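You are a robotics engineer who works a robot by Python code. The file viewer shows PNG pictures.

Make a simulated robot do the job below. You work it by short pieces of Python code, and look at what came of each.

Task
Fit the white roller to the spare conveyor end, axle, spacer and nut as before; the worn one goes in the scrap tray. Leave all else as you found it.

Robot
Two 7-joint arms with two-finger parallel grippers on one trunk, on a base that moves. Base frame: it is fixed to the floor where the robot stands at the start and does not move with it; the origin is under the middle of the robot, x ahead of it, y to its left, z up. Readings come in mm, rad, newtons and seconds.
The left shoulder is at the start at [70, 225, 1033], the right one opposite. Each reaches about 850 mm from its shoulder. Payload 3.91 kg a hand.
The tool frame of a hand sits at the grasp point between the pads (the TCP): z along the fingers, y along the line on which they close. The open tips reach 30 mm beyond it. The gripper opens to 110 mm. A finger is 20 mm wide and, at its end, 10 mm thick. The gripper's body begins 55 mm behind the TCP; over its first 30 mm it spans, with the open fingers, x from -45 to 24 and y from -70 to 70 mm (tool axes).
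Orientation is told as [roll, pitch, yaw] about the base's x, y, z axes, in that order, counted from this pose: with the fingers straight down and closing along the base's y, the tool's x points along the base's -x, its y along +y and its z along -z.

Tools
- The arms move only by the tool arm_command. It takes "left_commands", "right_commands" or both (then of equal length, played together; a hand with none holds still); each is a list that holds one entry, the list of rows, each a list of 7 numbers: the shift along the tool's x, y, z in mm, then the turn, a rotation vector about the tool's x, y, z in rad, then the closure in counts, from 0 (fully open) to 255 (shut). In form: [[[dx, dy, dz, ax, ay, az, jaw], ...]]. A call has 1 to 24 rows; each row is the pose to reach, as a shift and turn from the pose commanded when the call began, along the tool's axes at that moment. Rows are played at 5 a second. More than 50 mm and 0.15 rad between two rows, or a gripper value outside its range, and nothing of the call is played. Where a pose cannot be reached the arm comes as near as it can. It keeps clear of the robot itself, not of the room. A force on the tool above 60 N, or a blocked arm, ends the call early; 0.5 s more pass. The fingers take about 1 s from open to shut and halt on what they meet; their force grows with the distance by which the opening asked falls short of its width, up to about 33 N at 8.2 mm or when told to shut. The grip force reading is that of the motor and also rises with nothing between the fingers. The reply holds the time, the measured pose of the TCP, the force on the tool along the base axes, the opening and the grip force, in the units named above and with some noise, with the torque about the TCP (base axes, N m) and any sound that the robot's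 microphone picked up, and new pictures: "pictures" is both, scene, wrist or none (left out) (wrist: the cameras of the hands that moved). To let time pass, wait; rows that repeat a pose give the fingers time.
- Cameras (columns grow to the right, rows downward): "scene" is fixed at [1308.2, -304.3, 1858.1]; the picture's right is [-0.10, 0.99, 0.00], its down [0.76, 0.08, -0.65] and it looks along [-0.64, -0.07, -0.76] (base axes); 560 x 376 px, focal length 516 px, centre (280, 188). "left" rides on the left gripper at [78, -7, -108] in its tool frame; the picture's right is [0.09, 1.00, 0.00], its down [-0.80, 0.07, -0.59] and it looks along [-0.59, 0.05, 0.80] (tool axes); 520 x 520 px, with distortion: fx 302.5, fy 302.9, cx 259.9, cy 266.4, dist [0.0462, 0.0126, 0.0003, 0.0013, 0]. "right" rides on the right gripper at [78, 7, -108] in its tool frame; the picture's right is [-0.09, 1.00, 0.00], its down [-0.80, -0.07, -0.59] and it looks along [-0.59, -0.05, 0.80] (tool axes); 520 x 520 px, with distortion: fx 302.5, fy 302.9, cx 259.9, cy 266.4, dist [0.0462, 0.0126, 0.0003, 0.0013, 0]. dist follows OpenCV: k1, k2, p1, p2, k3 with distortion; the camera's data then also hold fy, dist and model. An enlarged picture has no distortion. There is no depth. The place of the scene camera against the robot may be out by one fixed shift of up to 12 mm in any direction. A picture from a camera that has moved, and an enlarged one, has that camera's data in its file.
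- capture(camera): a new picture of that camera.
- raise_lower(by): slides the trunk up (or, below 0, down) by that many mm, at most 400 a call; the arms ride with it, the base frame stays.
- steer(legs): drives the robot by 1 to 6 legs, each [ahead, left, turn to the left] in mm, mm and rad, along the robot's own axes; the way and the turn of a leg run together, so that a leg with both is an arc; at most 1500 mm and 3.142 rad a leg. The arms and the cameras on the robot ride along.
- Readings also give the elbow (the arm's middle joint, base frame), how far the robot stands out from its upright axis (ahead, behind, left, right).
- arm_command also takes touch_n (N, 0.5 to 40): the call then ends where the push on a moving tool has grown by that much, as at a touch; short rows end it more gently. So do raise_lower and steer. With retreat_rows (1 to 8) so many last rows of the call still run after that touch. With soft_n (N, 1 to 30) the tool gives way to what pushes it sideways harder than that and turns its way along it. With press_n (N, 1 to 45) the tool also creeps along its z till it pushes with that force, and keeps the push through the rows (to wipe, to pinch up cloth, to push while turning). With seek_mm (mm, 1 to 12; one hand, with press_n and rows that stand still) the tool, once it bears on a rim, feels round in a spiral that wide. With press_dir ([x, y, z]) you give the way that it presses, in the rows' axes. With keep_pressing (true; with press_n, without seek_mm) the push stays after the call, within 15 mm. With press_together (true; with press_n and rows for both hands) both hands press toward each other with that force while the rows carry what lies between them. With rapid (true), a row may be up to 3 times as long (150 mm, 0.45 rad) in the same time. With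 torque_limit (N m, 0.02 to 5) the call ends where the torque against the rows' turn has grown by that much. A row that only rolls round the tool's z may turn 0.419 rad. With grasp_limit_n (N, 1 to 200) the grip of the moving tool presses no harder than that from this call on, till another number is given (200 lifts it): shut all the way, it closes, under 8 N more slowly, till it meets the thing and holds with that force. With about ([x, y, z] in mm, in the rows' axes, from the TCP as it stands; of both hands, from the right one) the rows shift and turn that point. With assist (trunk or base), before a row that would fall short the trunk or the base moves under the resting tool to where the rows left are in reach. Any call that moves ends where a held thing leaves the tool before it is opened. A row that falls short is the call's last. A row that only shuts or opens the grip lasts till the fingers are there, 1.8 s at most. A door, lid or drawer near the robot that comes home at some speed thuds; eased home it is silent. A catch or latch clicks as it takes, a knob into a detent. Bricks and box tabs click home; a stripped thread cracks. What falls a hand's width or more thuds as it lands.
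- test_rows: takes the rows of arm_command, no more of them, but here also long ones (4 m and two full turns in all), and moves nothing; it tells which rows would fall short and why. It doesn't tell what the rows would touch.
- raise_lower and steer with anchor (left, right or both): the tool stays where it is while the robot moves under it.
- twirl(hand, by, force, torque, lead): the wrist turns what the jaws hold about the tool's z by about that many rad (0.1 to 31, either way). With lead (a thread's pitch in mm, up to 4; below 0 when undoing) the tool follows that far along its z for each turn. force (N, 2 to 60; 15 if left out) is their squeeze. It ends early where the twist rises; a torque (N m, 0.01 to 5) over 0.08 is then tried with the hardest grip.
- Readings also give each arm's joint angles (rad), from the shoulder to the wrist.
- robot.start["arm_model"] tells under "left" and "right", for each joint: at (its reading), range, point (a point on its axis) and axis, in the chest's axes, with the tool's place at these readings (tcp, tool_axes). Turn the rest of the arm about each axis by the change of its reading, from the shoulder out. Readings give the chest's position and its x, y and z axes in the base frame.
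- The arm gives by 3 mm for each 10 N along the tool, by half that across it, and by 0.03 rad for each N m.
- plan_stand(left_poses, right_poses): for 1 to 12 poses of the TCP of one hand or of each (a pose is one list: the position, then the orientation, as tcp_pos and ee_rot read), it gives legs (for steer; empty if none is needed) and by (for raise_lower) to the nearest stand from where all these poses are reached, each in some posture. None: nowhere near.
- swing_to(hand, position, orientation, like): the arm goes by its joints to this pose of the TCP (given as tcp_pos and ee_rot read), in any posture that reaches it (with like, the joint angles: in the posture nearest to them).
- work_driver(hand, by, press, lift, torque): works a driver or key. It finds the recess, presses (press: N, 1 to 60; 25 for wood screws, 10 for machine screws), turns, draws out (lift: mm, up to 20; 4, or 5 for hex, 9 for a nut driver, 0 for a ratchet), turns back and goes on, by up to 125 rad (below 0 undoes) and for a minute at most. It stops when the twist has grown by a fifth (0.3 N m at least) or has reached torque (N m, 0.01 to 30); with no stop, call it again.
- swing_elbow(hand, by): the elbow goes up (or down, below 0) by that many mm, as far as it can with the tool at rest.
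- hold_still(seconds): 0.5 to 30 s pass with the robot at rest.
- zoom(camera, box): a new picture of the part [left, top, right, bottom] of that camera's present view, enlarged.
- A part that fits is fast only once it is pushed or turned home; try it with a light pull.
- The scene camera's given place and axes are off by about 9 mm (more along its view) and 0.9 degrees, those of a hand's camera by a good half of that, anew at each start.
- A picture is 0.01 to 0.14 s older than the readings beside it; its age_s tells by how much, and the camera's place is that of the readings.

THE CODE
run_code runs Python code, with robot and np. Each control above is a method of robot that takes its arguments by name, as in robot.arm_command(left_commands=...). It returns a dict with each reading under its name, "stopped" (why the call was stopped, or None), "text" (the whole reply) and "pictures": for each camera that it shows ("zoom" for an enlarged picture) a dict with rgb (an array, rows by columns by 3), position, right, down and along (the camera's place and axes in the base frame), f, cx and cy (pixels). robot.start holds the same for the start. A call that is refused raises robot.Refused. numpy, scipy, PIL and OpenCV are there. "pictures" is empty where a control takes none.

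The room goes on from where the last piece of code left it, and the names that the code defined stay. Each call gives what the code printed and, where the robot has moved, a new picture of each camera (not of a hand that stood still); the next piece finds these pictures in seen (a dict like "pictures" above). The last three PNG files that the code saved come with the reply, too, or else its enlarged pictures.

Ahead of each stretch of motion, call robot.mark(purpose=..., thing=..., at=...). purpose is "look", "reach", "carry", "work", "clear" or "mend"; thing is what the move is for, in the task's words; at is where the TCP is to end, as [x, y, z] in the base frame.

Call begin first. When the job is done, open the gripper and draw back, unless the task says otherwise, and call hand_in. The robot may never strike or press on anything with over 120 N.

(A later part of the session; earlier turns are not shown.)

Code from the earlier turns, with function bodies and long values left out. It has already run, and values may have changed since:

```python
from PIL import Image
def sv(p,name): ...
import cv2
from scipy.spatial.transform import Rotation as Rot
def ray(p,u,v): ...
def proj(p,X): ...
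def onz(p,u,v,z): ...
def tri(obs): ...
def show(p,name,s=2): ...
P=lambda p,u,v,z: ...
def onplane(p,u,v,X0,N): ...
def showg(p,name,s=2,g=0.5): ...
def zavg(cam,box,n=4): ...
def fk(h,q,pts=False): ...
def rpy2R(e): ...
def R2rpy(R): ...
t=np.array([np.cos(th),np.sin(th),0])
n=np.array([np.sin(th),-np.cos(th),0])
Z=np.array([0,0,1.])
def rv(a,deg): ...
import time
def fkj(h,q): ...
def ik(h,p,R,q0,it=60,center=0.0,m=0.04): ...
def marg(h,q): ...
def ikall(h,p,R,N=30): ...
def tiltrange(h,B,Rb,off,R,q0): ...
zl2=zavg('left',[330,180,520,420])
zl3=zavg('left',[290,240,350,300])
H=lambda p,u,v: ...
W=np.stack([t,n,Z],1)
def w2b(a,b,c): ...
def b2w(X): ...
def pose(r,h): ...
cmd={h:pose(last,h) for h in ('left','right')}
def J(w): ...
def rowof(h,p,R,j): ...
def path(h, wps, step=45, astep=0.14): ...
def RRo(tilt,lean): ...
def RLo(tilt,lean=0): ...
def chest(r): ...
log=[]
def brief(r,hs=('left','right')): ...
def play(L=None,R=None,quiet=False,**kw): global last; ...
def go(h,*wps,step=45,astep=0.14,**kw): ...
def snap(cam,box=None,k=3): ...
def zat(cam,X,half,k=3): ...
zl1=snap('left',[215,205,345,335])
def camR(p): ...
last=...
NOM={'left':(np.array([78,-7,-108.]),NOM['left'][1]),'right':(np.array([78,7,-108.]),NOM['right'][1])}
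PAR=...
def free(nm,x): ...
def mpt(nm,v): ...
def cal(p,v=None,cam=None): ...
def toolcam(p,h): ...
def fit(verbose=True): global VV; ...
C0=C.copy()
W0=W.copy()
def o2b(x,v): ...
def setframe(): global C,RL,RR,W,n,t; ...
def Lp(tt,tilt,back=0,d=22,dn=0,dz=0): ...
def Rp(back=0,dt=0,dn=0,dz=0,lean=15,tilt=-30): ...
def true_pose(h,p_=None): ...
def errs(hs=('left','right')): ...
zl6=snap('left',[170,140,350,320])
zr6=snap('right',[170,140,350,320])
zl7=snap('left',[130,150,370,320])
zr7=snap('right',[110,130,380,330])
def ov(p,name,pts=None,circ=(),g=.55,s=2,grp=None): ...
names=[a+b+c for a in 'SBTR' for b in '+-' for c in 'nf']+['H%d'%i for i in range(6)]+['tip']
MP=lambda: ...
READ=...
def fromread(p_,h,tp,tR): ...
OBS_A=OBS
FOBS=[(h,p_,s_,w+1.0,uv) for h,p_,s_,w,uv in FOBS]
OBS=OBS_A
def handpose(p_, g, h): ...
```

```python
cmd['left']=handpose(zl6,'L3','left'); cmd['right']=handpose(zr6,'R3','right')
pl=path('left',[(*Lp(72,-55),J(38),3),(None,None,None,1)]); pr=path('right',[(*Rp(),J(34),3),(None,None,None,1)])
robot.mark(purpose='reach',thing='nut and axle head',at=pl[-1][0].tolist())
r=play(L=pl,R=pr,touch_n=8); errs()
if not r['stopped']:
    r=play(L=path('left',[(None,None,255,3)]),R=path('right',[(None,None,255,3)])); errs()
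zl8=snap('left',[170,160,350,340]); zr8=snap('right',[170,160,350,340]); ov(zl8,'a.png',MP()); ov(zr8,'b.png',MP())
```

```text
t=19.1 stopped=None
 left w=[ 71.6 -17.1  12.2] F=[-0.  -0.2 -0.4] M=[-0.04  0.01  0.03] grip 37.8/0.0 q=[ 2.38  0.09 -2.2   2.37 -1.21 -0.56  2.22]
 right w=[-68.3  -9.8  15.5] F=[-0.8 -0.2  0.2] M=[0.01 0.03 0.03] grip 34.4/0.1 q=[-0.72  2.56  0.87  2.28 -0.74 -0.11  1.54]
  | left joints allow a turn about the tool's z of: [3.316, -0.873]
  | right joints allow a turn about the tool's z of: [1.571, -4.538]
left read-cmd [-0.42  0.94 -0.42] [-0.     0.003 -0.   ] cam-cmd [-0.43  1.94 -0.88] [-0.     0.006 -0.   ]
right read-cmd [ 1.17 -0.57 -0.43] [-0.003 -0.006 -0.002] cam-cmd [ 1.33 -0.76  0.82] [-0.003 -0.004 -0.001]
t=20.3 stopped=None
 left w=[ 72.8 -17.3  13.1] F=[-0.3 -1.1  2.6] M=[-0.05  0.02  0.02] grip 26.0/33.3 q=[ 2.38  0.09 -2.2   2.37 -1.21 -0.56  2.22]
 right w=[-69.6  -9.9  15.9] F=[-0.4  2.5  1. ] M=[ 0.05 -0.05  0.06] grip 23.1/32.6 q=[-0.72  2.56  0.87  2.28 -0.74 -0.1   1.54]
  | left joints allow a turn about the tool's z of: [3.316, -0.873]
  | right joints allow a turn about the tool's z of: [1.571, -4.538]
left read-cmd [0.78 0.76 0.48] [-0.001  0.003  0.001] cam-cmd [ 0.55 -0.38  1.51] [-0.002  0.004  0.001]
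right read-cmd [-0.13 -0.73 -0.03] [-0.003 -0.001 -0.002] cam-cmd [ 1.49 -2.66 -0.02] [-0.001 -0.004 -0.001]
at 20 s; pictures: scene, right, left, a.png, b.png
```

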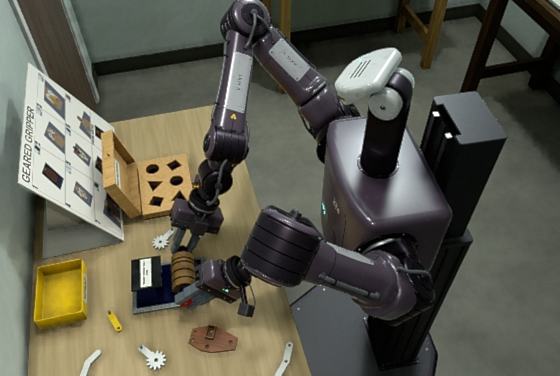

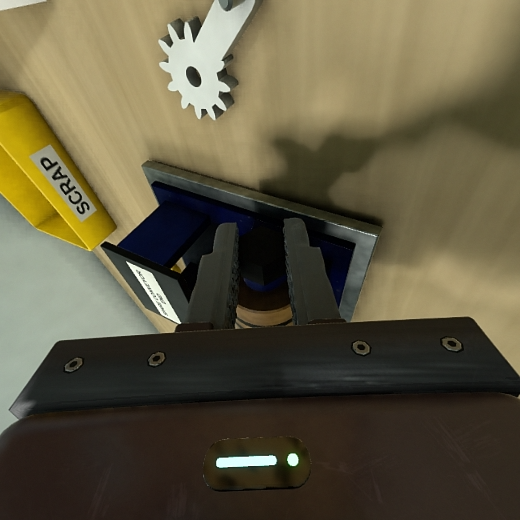

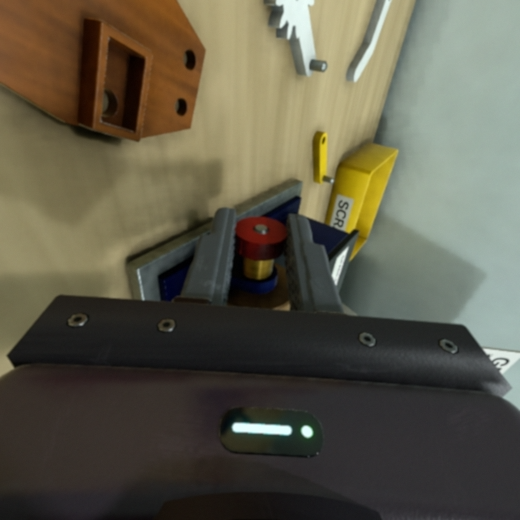

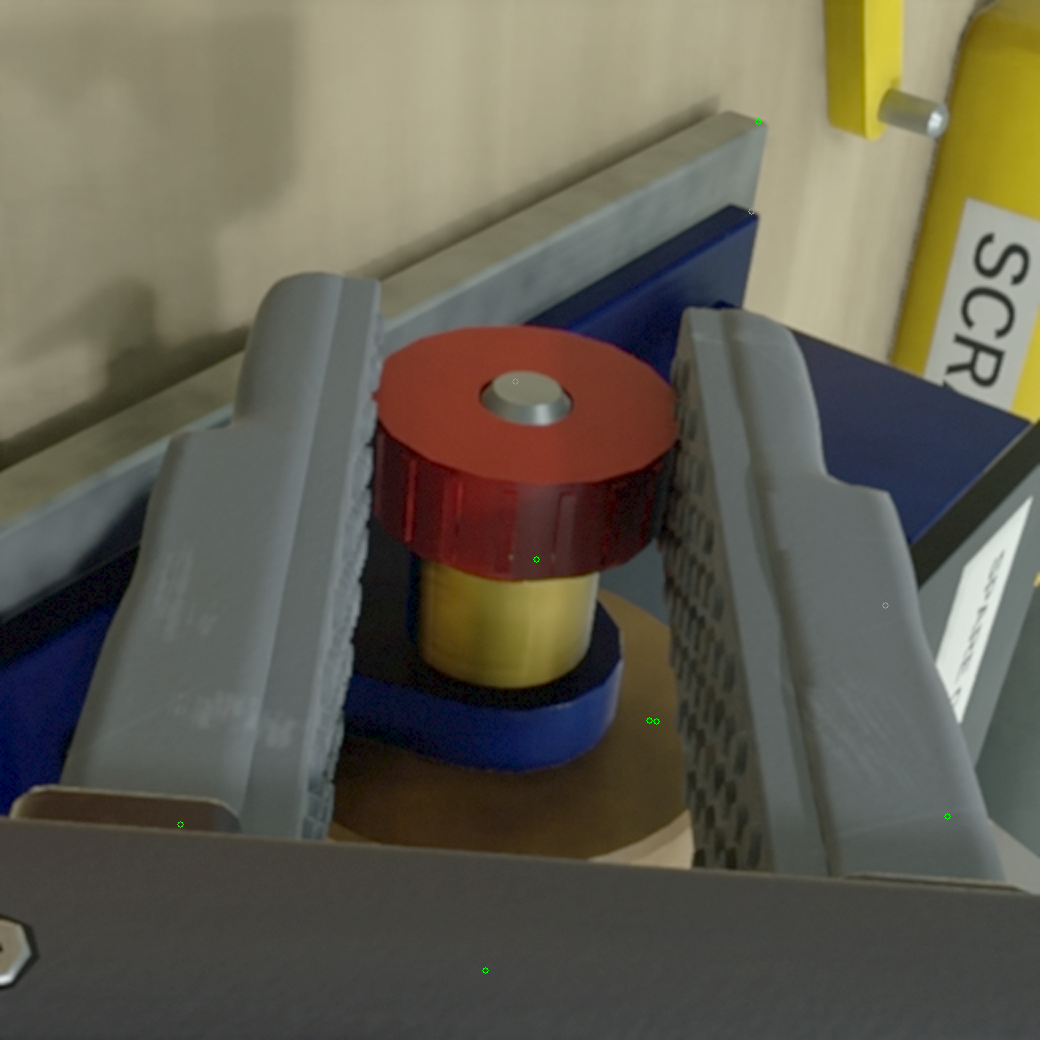

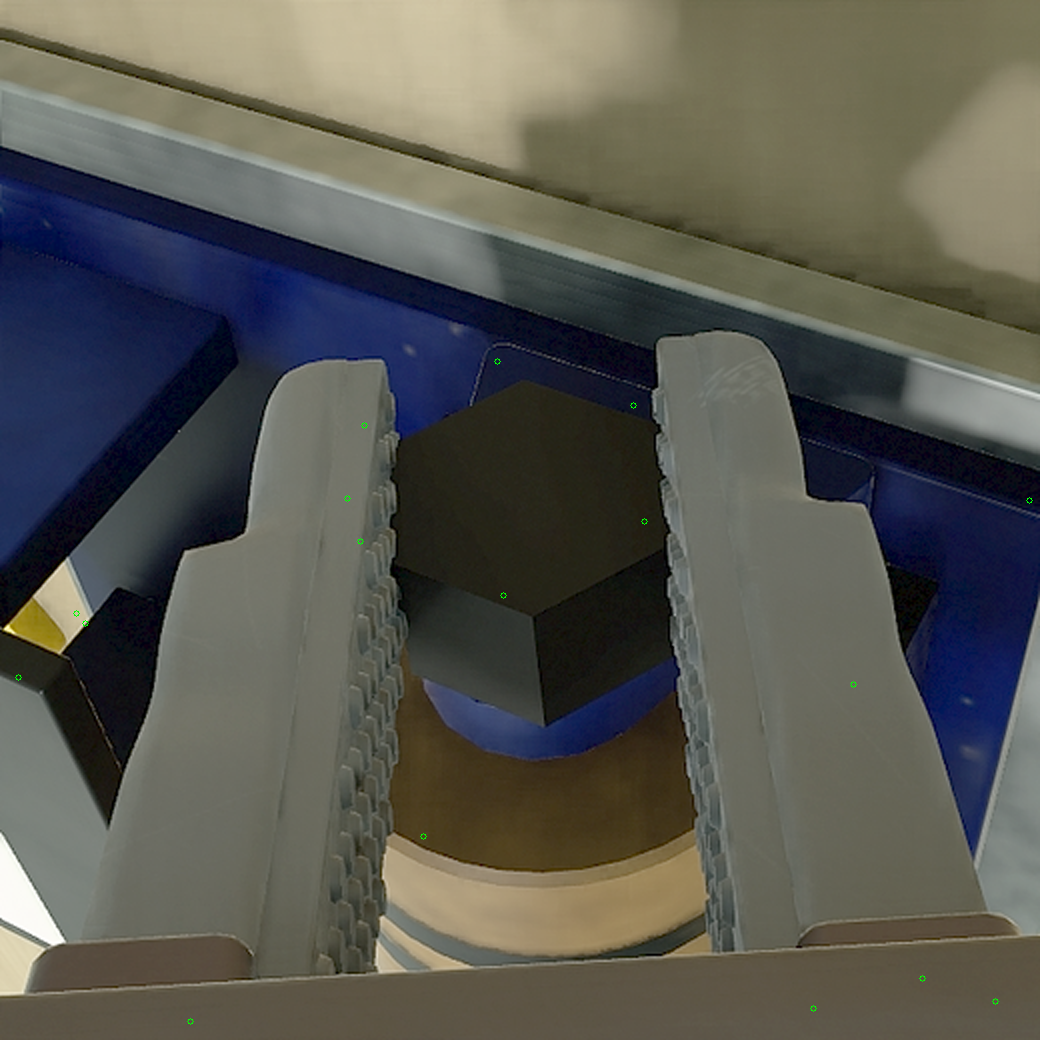

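```python
def arc(t0,t1,a0,a1,j,st=8.3,**k):
    N=int(np.ceil(abs(a1-a0)/st)); return [(*Lp(t0+(t1-t0)*i/N,a0+(a1-a0)*i/N,**k),j) for i in range(1,N+1)]
robot.mark(purpose='work',thing='nut',at=Lp(72.3,27)[0].tolist())
r=play(L=arc(72,72.3,-55,27,255),torque_limit=0.9); brief(r,('right',)); errs()
zl9=snap('left',[170,160,350,340]); ov(zl9,'a.png',MP())
```

```text
t=22.7 stopped=None
 left w=[73.4  9.3 20.9] F=[ 1.8 -2.4 -0.6] M=[ 0.05 -0.05 -0.09] grip 25.9/33.2 q=[ 2.2  -0.02 -2.44  1.3  -1.25  1.26  0.99]
  | left joints allow a turn about the tool's z of: [4.189, -2.094]
t=22.7 stopped=None
 right w=[-69.6 -10.1  15.8] F=[-0.3  1.6  1. ] M=[-0.04 -0.03 -0.16] grip 23.1/32.4 q=[-0.71  2.56  0.87  2.28 -0.75 -0.1   1.55]
  | left joints allow a turn about the tool's z of: [4.189, -2.094]
left read-cmd [ 1.05 -0.72  1.3 ] [ 0.008  0.002 -0.007] cam-cmd [-1.26  1.28  1.27] [ 0.008  0.003 -0.007]
right read-cmd [-0.2  -0.86 -0.13] [-0.003 -0.006 -0.006] cam-cmd [ 0.23 -1.15 -0.02] [-0.001 -0.008 -0.006]
at 23 s; pictures: scene, left, a.png
```

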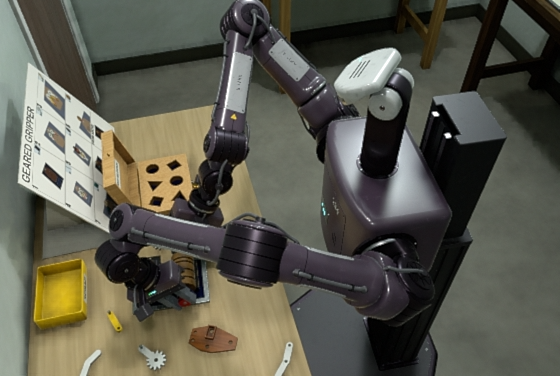

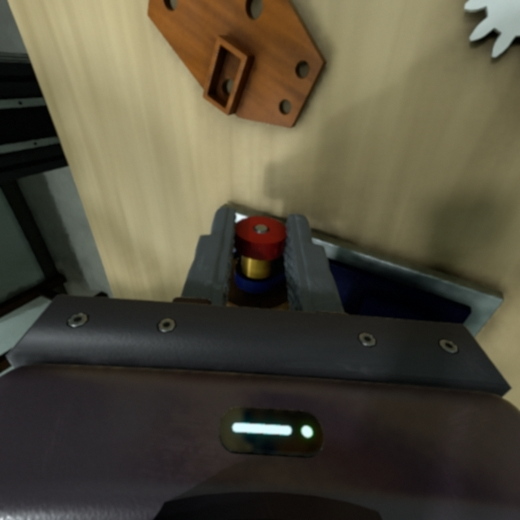

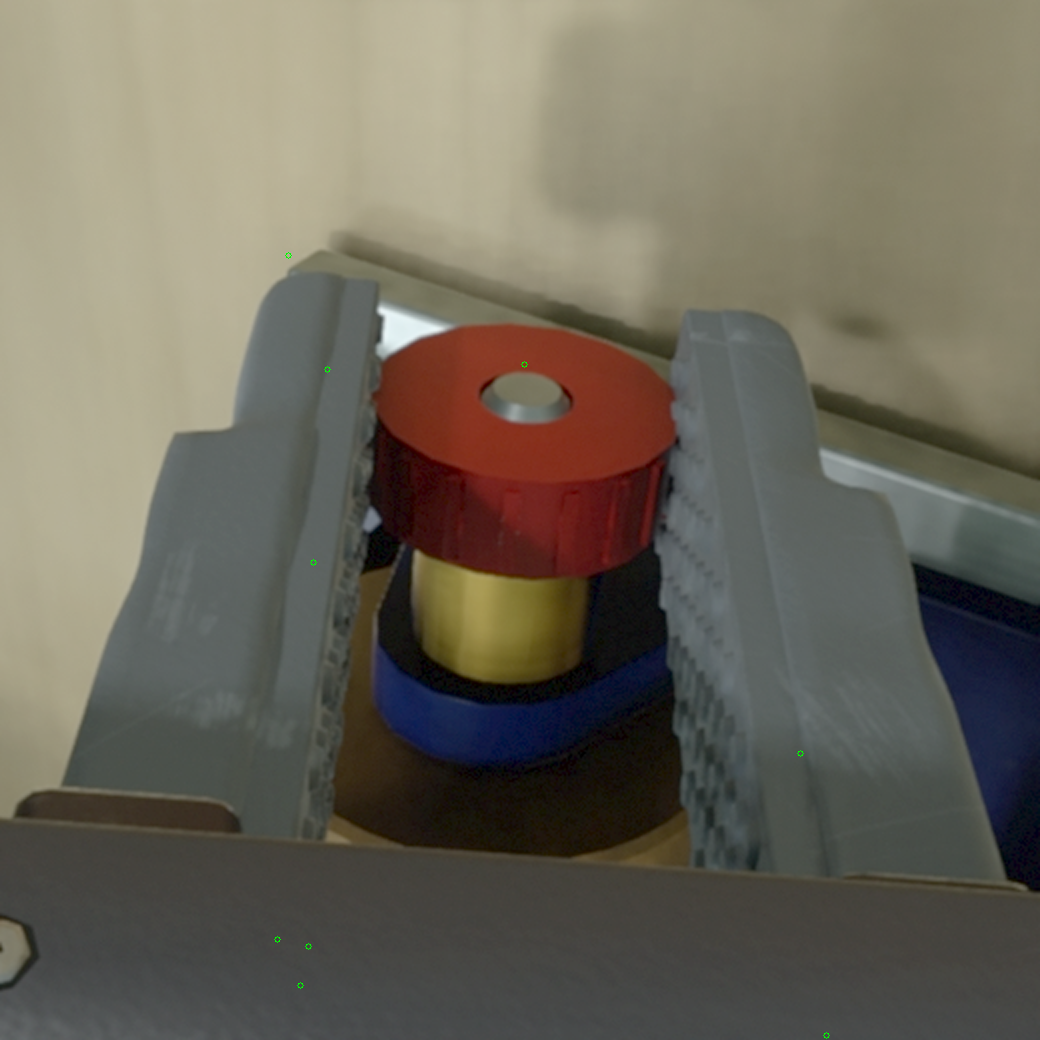

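```python
turned=82; tt=72.3; ang=27
def cycle(a_from,a_to,adv,wopen=37,jshut=255,quiet=True,**kw):
    global tt,ang,turned
    rows=[(*Lp(tt,ang),J(wopen))]+arc(tt,tt,ang,a_from,J(wopen),st=8.55)+[(*Lp(tt,a_from),jshut)]+arc(tt,tt+adv,a_from,a_to,jshut,st=8.55)
    r=play(L=rows,quiet=quiet,**kw); tt+=adv; ang=a_to; turned+=a_to-a_from
    print('t=%.1f turned %d tt %.2f'%(r['t'],turned,tt),'FL',(W.T@r['left_ft_force']).round(1),'ML',(W.T@r['left_torque']).round(2),'FR',(W.T@r['right_ft_force']).round(1),r['left_grip_width'],r['stopped'],[l for l in r['text'].split('\n') if 'sound' in l or 'heard' in l or 'short' in l])
    return r
t0=time.time()
r=cycle(-58,27,0.3)
if not r['stopped']: r=cycle(-58,27,0.3)
if not r['stopped']: r=cycle(-58,27,1.2)
print(time.time()-t0)
zl10=snap('left',[170,160,350,340]); ov(zl10,'a.png',MP())
```

```text
t=28.8 turned 167 tt 72.60 FL [ 2.5 -3.5 -3.1] ML [ 0.09 -0.05 -0.1 ] FR [-0.3  2.3 -0.7] 26.6 None []
t=35.4 turned 252 tt 72.90 FL [-0.1 -4.3 -1.5] ML [ 0.08 -0.09 -0.09] FR [1.2 1.4 0.4] 26.9 None []
t=41.7 turned 337 tt 74.10 FL [-1.9 -2.9 -2.4] ML [ 0.01 -0.05  0.03] FR [ 0.7  1.5 -0.5] 26.9 None []
31.855831384658813
at 42 s; pictures: scene, a.png
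```

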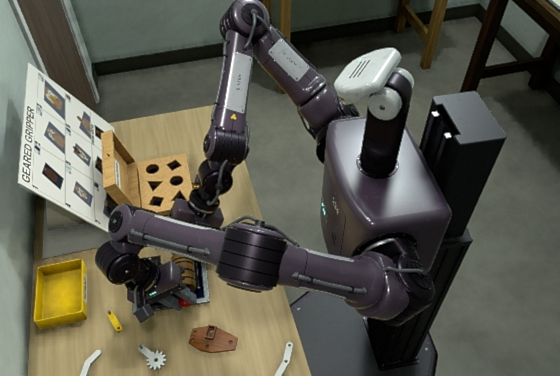

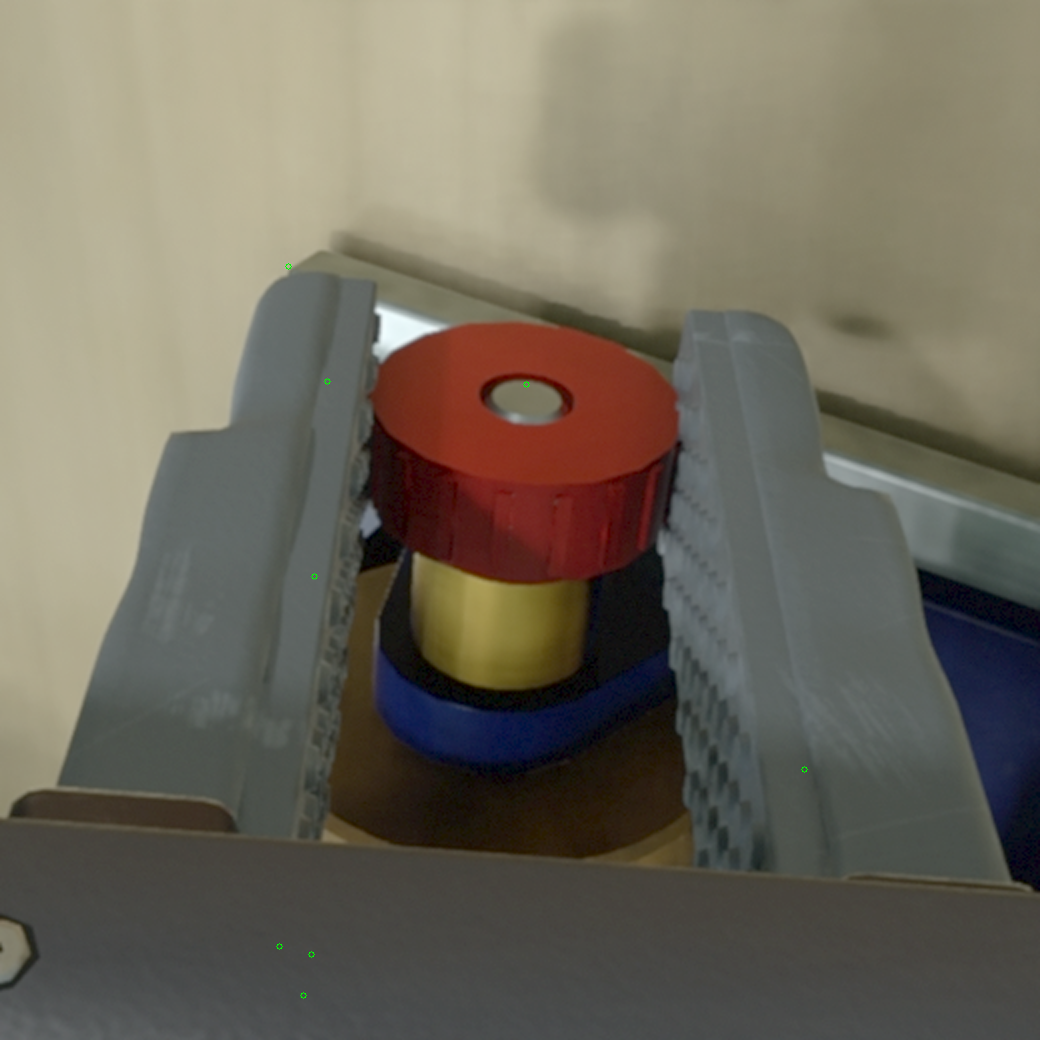

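```python
def ucycle(a_from=-58,a_to=27,pull=2.0,wopen=37,**kw):
    global tt,ang,turned
    tg=72+1.25*turned/360; te=72+1.25*(turned+a_to-a_from)/360+pull
    rows=[(*Lp(tt,ang),J(wopen))]+arc(tt,tg,ang,a_from,J(wopen),st=8.55)+[(*Lp(tg,a_from),255)]+arc(tg,te,a_from,a_to,255,st=8.55)
    r=play(L=rows,quiet=True,**kw); tt=te; ang=a_to; turned+=a_to-a_from
    print('t=%.1f turned %d tt %.2f'%(r['t'],turned,tt),b2w(r['left_tcp_pos']).round(1),'FL',(W.T@r['left_ft_force']).round(1),'ML',(W.T@r['left_torque']).round(2),'FR',(W.T@r['right_ft_force']).round(1),r['left_grip_width'],r['stopped'],[l for l in r['text'].split('\n') if 'sound' in l or 'heard' in l or 'short' in l])
    return r
for i in range(5):
    r=ucycle()
    if r['stopped'] or (t@r['left_ft_force'])>-1.8: break
zl10=snap('left',[170,160,350,340]); ov(zl10,'a.png',MP())
```

```text
t=48.8 turned 422 tt 75.47 [73.7 10.1 20.4] FL [-1.5 -2.3 -1. ] ML [ 0.11 -0.11 -0.11] FR [1.  1.7 0.2] 26.6 None []
at 49 s; pictures: scene, a.png
```

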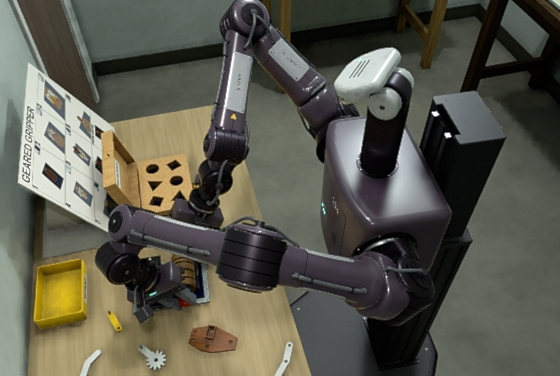

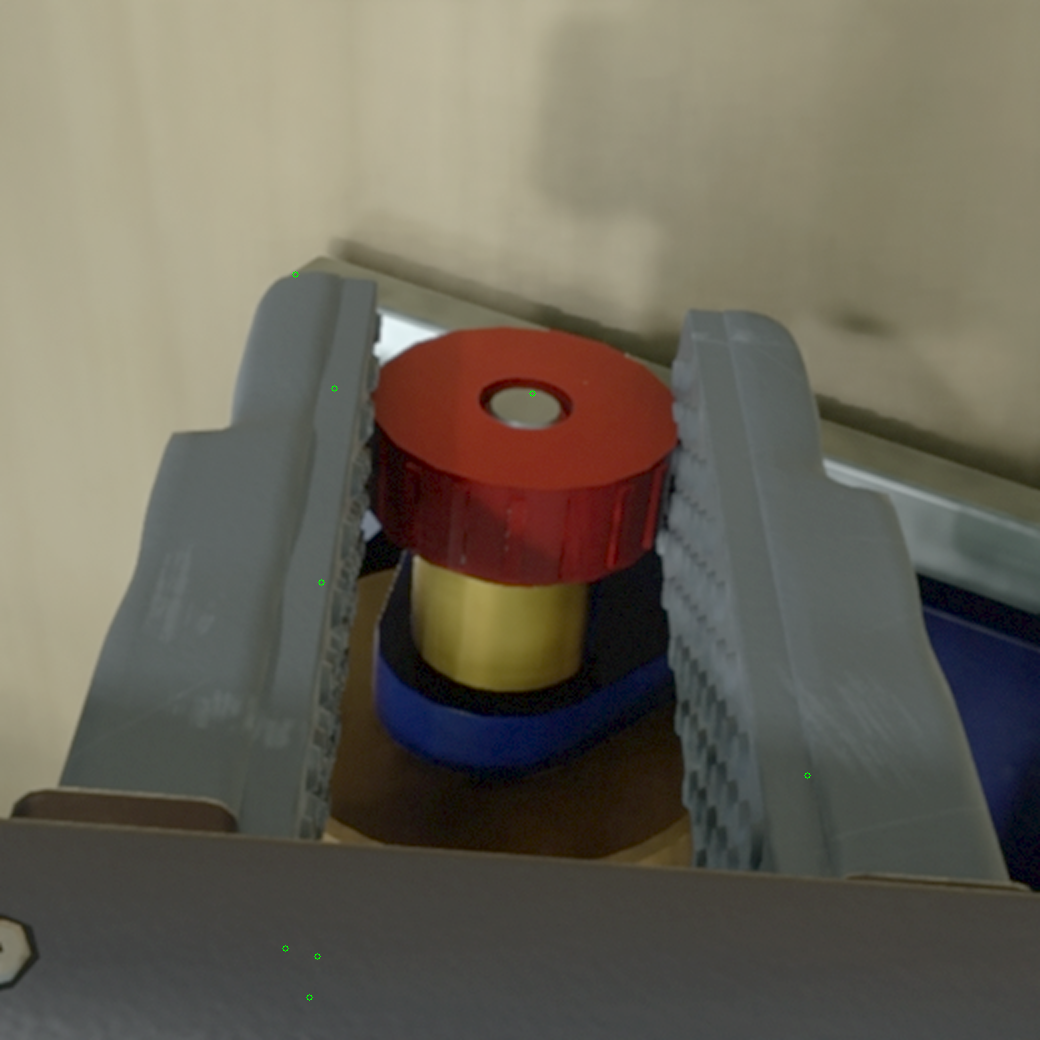

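```python
def travel(p_=None):
    p_=p_ or snap('left',[170,160,350,340],k=1)
    a=p_['rgb'].astype(float); col=a[:,250:262].mean(1)
    red=(col[:,0]>2.2*col[:,1])&(col[:,0]>2.2*col[:,2])&(col[:,0]>14)
    top=np.where(red)[0].min()
    blue=(col[:,2]>1.5*col[:,0]+3)&(np.arange(520)>top+150)&(np.arange(520)<425)
    b=np.where(blue)[0]
    return top,(b.min(),b.max()) if len(b) else None,(b.max()-top) if len(b) else None
print(travel(zl9),travel(zl10))
for i in range(5):
    r=ucycle(pull=3.5); print(travel())
    if r['stopped'] or (t@r['left_ft_force'])>-1.8: break
zl10=snap('left',[170,160,350,340]); ov(zl10,'a.png',MP())
```

```text
(np.int64(162), (np.int64(351), np.int64(381)), np.int64(219)) (np.int64(164), (np.int64(357), np.int64(383)), np.int64(219))
t=54.7 turned 507 tt 77.26 [76.3  9.9 21.2] FL [-2.9 -1.9 -2.5] ML [0.01 0.08 0.02] FR [ 2.1  1.5 -0.6] 25.0 None []
(np.int64(166), (np.int64(361), np.int64(386)), np.int64(220))
t=61.9 turned 592 tt 77.56 [75.8  9.9 21.6] FL [-6.3 -2.2 -1.4] ML [-0.01 -0.09  0.02] FR [3.9 1.1 2.2] 25.0 None []
(np.int64(159), (np.int64(355), np.int64(381)), np.int64(222))
t=68.9 turned 677 tt 77.85 [76.4  9.5 21.5] FL [-4.7 -0.3 -2. ] ML [-0.02 -0.04  0.03] FR [1.9 0.2 1. ] 25.0 None []
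(np.int64(160), (np.int64(358), np.int64(384)), np.int64(224))
t=76.1 turned 762 tt 78.15 [76.2  9.8 21.4] FL [-4.2 -0.7 -0.8] ML [ 0.02 -0.09  0.04] FR [ 1.8  1.3 -0.5] 25.0 None []
(np.int64(156), (np.int64(357), np.int64(384)), np.int64(228))
t=82.8 turned 847 tt 78.44 [75.5  9.1 19.7] FL [-5.  -1.1 -1.7] ML [ 0.01 -0.13 -0.03] FR [4.  0.3 0.9] 25.0 None []
(np.int64(158), (np.int64(359), np.int64(384)), np.int64(226))
at 83 s; pictures: scene, a.png
```

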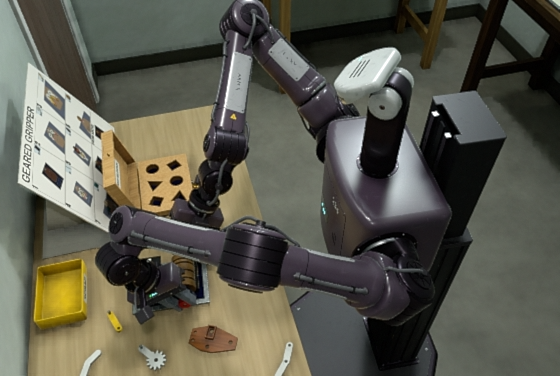

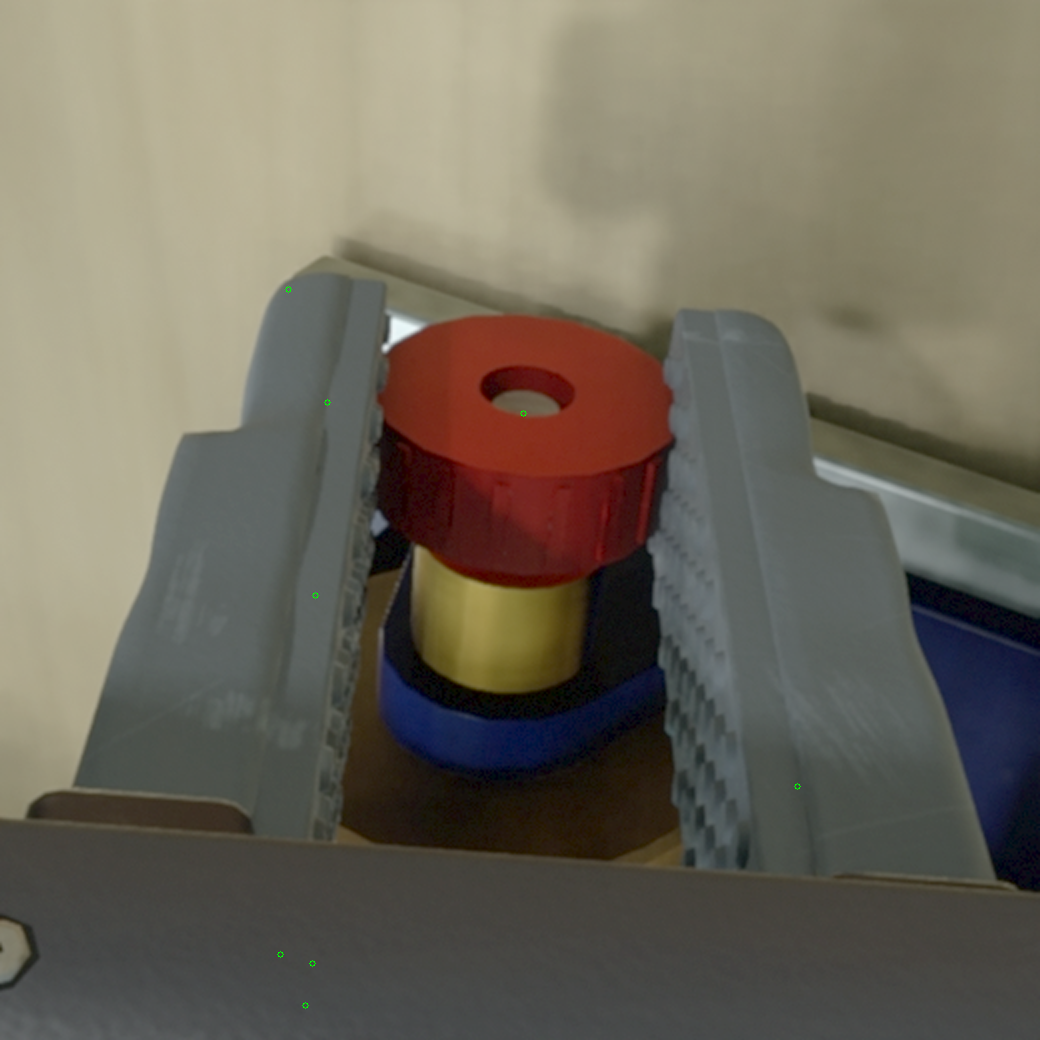

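```python
zr9=snap('right',[170,160,350,340]); ov(zr9,'a.png',MP())
R4=snap('right'); ov(R4,'b.png',MP())
L4=snap('left'); ov(L4,'c.png',MP()); errs(); print(last['robot x, y, heading'],last['chest position'])
```

```text
left read-cmd [-2.97 -0.85  0.1 ] [ 0.004 -0.006 -0.006] cam-cmd [-2.41  0.64  1.13] [ 0.002 -0.007 -0.006]
right read-cmd [ 0.98 -0.63 -0.33] [-0.004  0.004 -0.002] cam-cmd [ 0.74 -1.72 -0.47] [-0.002  0.002 -0.002]
[589.3, -129.8, -1.3] [591.6, -134.6, 1032.4]
at 83 s; pictures: a.png, b.png, c.png
```

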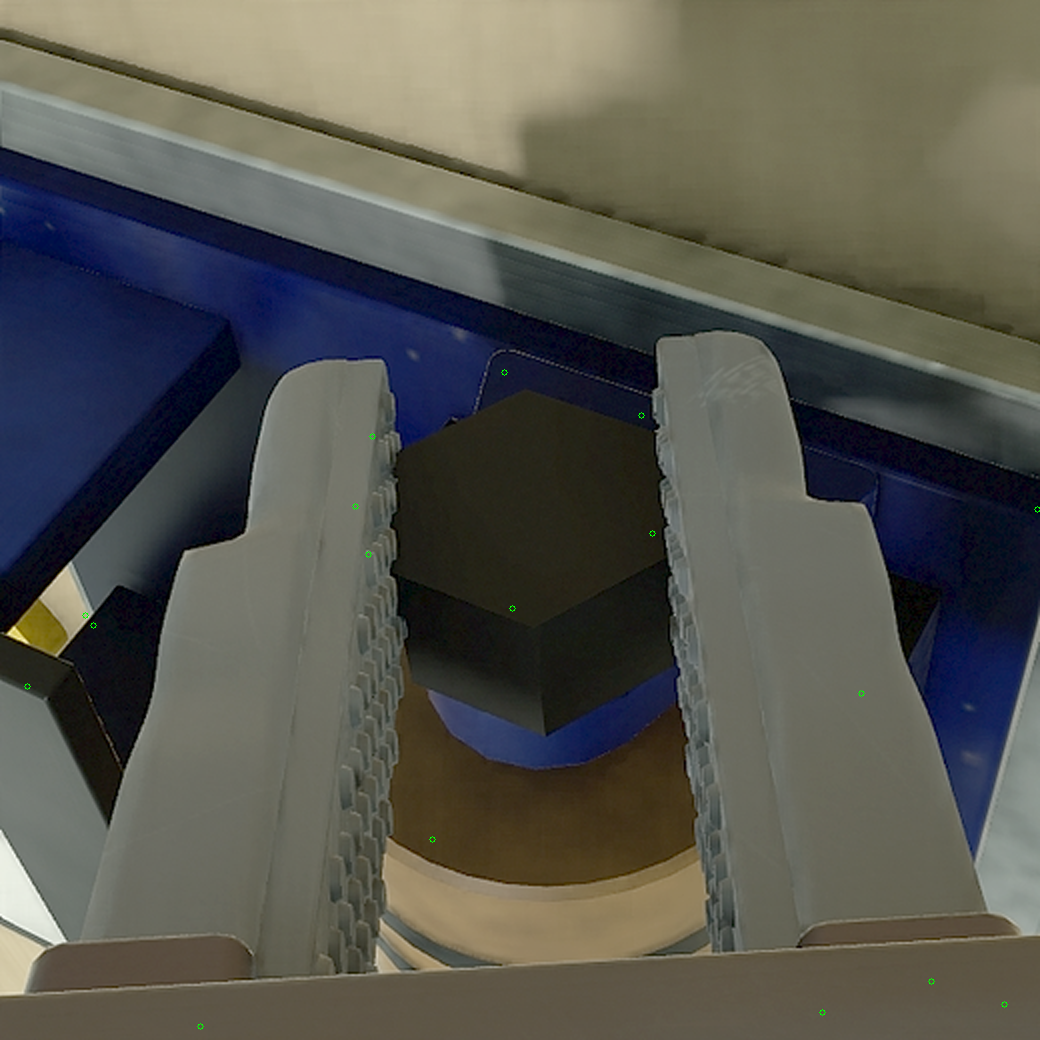

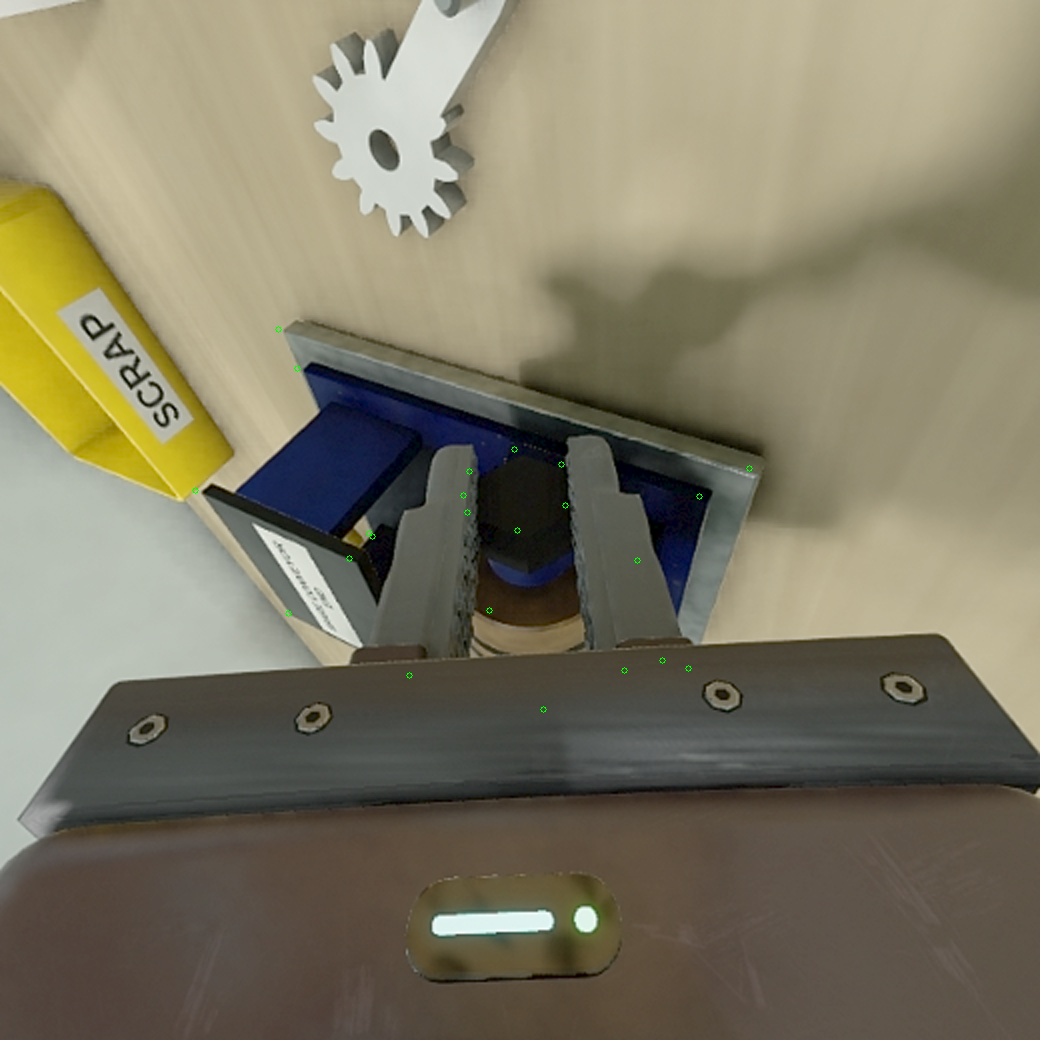

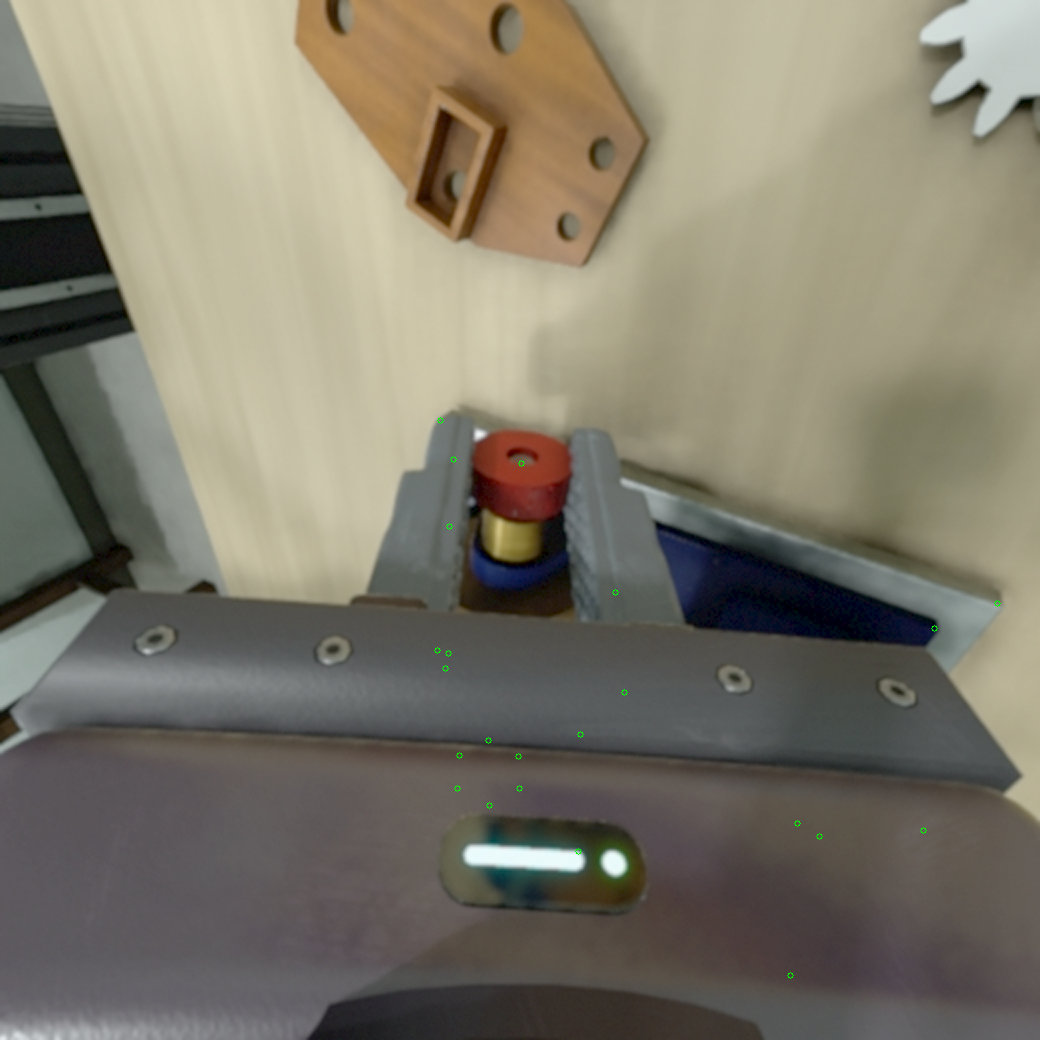

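```python
robot.mark(purpose='work',thing='nut',at=Lp(77,0,2)[0].tolist())
rows=[(*Lp(77,ang),J(33))]+arc(77,77,ang,0,J(33),back=2); r=play(L=rows); tt=77; ang=0; errs()
zl11=snap('left',[170,160,350,340]); ov(zl11,'a.png',MP()); print(travel(zl11))
def tooltri(p_,h,u,v,axis,val):
    o,d=ray(cal(toolcam(p_,h)),u,v); return o+d*(val-o[axis])/d[axis]
print(tooltri(zl10,'left',528/2,391/2,2,22),tooltri(zl8,'left',527/2,400/2,2,22))
```

```text
t=84.8 stopped=None
 left w=[77.6  0.3 23.7] F=[-0.2  0.3  0.7] M=[-0.06  0.    0.  ] grip 32.9/0.0 q=[ 2.28  0.34 -2.13  1.79 -1.14  0.58  1.39]
  | left joints allow a turn about the tool's z of: [4.538, -1.745]
left read-cmd [ 0.63  0.29 -0.3 ] [ 0.002  0.006 -0.001] cam-cmd [ 0.73  1.67 -0.45] [ 0.     0.006 -0.003]
right read-cmd [ 0.   -1.21  0.07] [-0.003 -0.002 -0.002] cam-cmd [ 0.16 -0.28  0.28] [-0.003 -0.004 -0.002]
(np.int64(163), (np.int64(364), np.int64(387)), np.int64(224))
[ 4.089  0.05  22.   ] [ 3.168  0.053 22.   ]
at 85 s; pictures: scene, left, a.png
```

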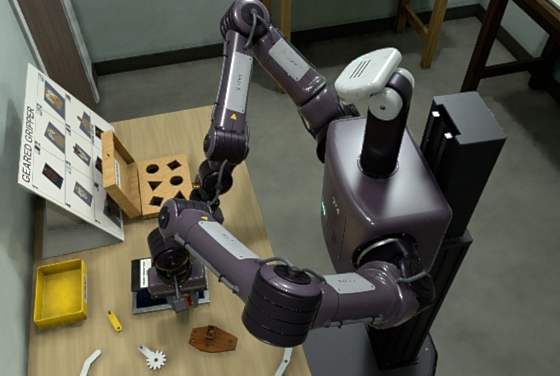

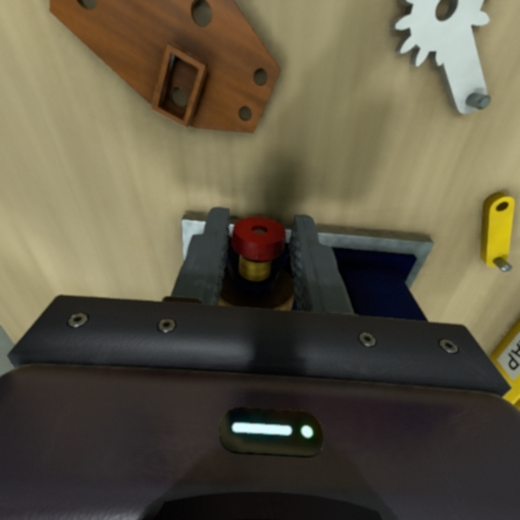

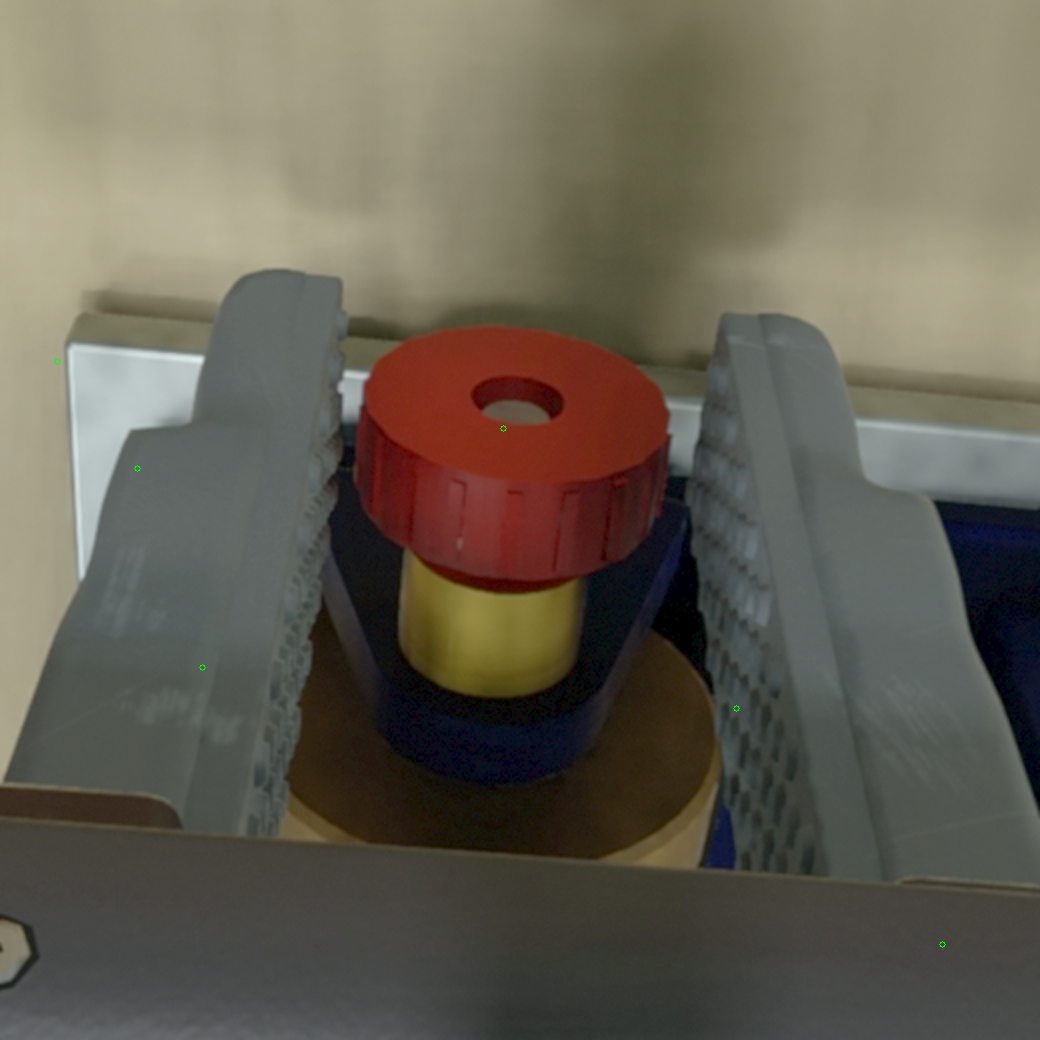

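```python
dn0=-0.85
def rollrows(k,sgn=1,sh=3.6,adv=0.42,top=2,bot=-27,w=33):
    global tt
    rows=[]
    for i in range(k):
        for s,b0,b1 in ((-sgn,top,bot),(sgn,bot,top)):
            rows.append((*Lp(tt,0,b0,dn=dn0+s*sh),J(w)))
            for j in (1,2,3): rows.append((*Lp(tt+sgn*adv*j/3,0,b0+(b1-b0)*j/3,dn=dn0+s*sh),J(w)))
            tt+=sgn*adv
    return rows
r=play(L=rollrows(1)); brief(r,('right',))
zl12=snap('left',[170,160,350,340]); ov(zl12,'a.png',MP())
```

```text
t=86.8 stopped=None
 left w=[78.8  3.  24.4] F=[-0.6  0.3  0.4] M=[ 0.02 -0.04  0.  ] grip 32.9/0.0 q=[ 2.28  0.34 -2.14  1.78 -1.14  0.58  1.38]
  | left joints allow a turn about the tool's z of: [4.538, -1.745]
t=86.8 stopped=None
 right w=[-69.4 -10.5  16. ] F=[-1.6  0.2  0.3] M=[-0.04  0.03 -0.04] grip 23.1/32.2 q=[-0.72  2.56  0.87  2.28 -0.74 -0.1   1.54]
  | left joints allow a turn about the tool's z of: [4.538, -1.745]
at 87 s; pictures: scene, a.png
```

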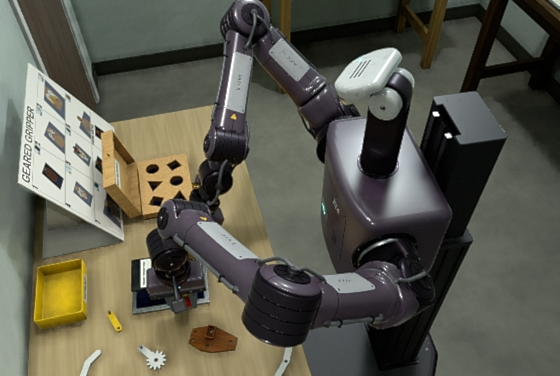

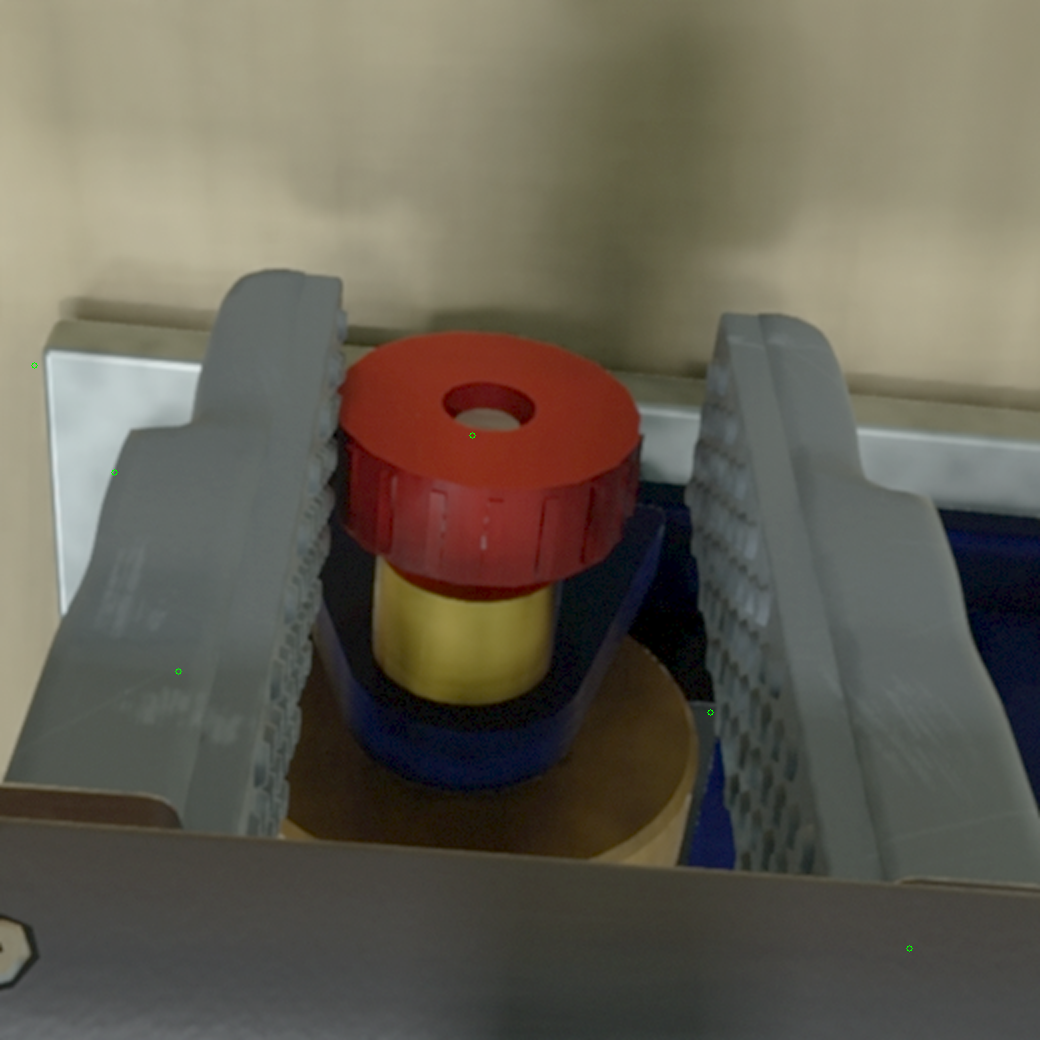

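```python
r=play(L=rollrows(1,sh=4.6,adv=0.2)); brief(r,('right',))
zl13=snap('left',[170,160,350,340]); ov(zl13,'a.png',MP())
```

```text
t=89.1 stopped=None
 left w=[79.7  3.5 23.1] F=[-0.7 -0.6  0.4] M=[ 0.02 -0.02 -0.01] grip 33.2/0.2 q=[ 2.28  0.34 -2.14  1.78 -1.14  0.58  1.38]
  | left joints allow a turn about the tool's z of: [4.538, -1.745]
t=89.1 stopped=None
 right w=[-69.4 -10.4  16. ] F=[0.7 0.8 0.5] M=[-0.03 -0.02 -0.09] grip 23.1/32.5 q=[-0.72  2.56  0.87  2.28 -0.74 -0.1   1.54]
  | left joints allow a turn about the tool's z of: [4.538, -1.745]
at 89 s; pictures: scene, a.png
```

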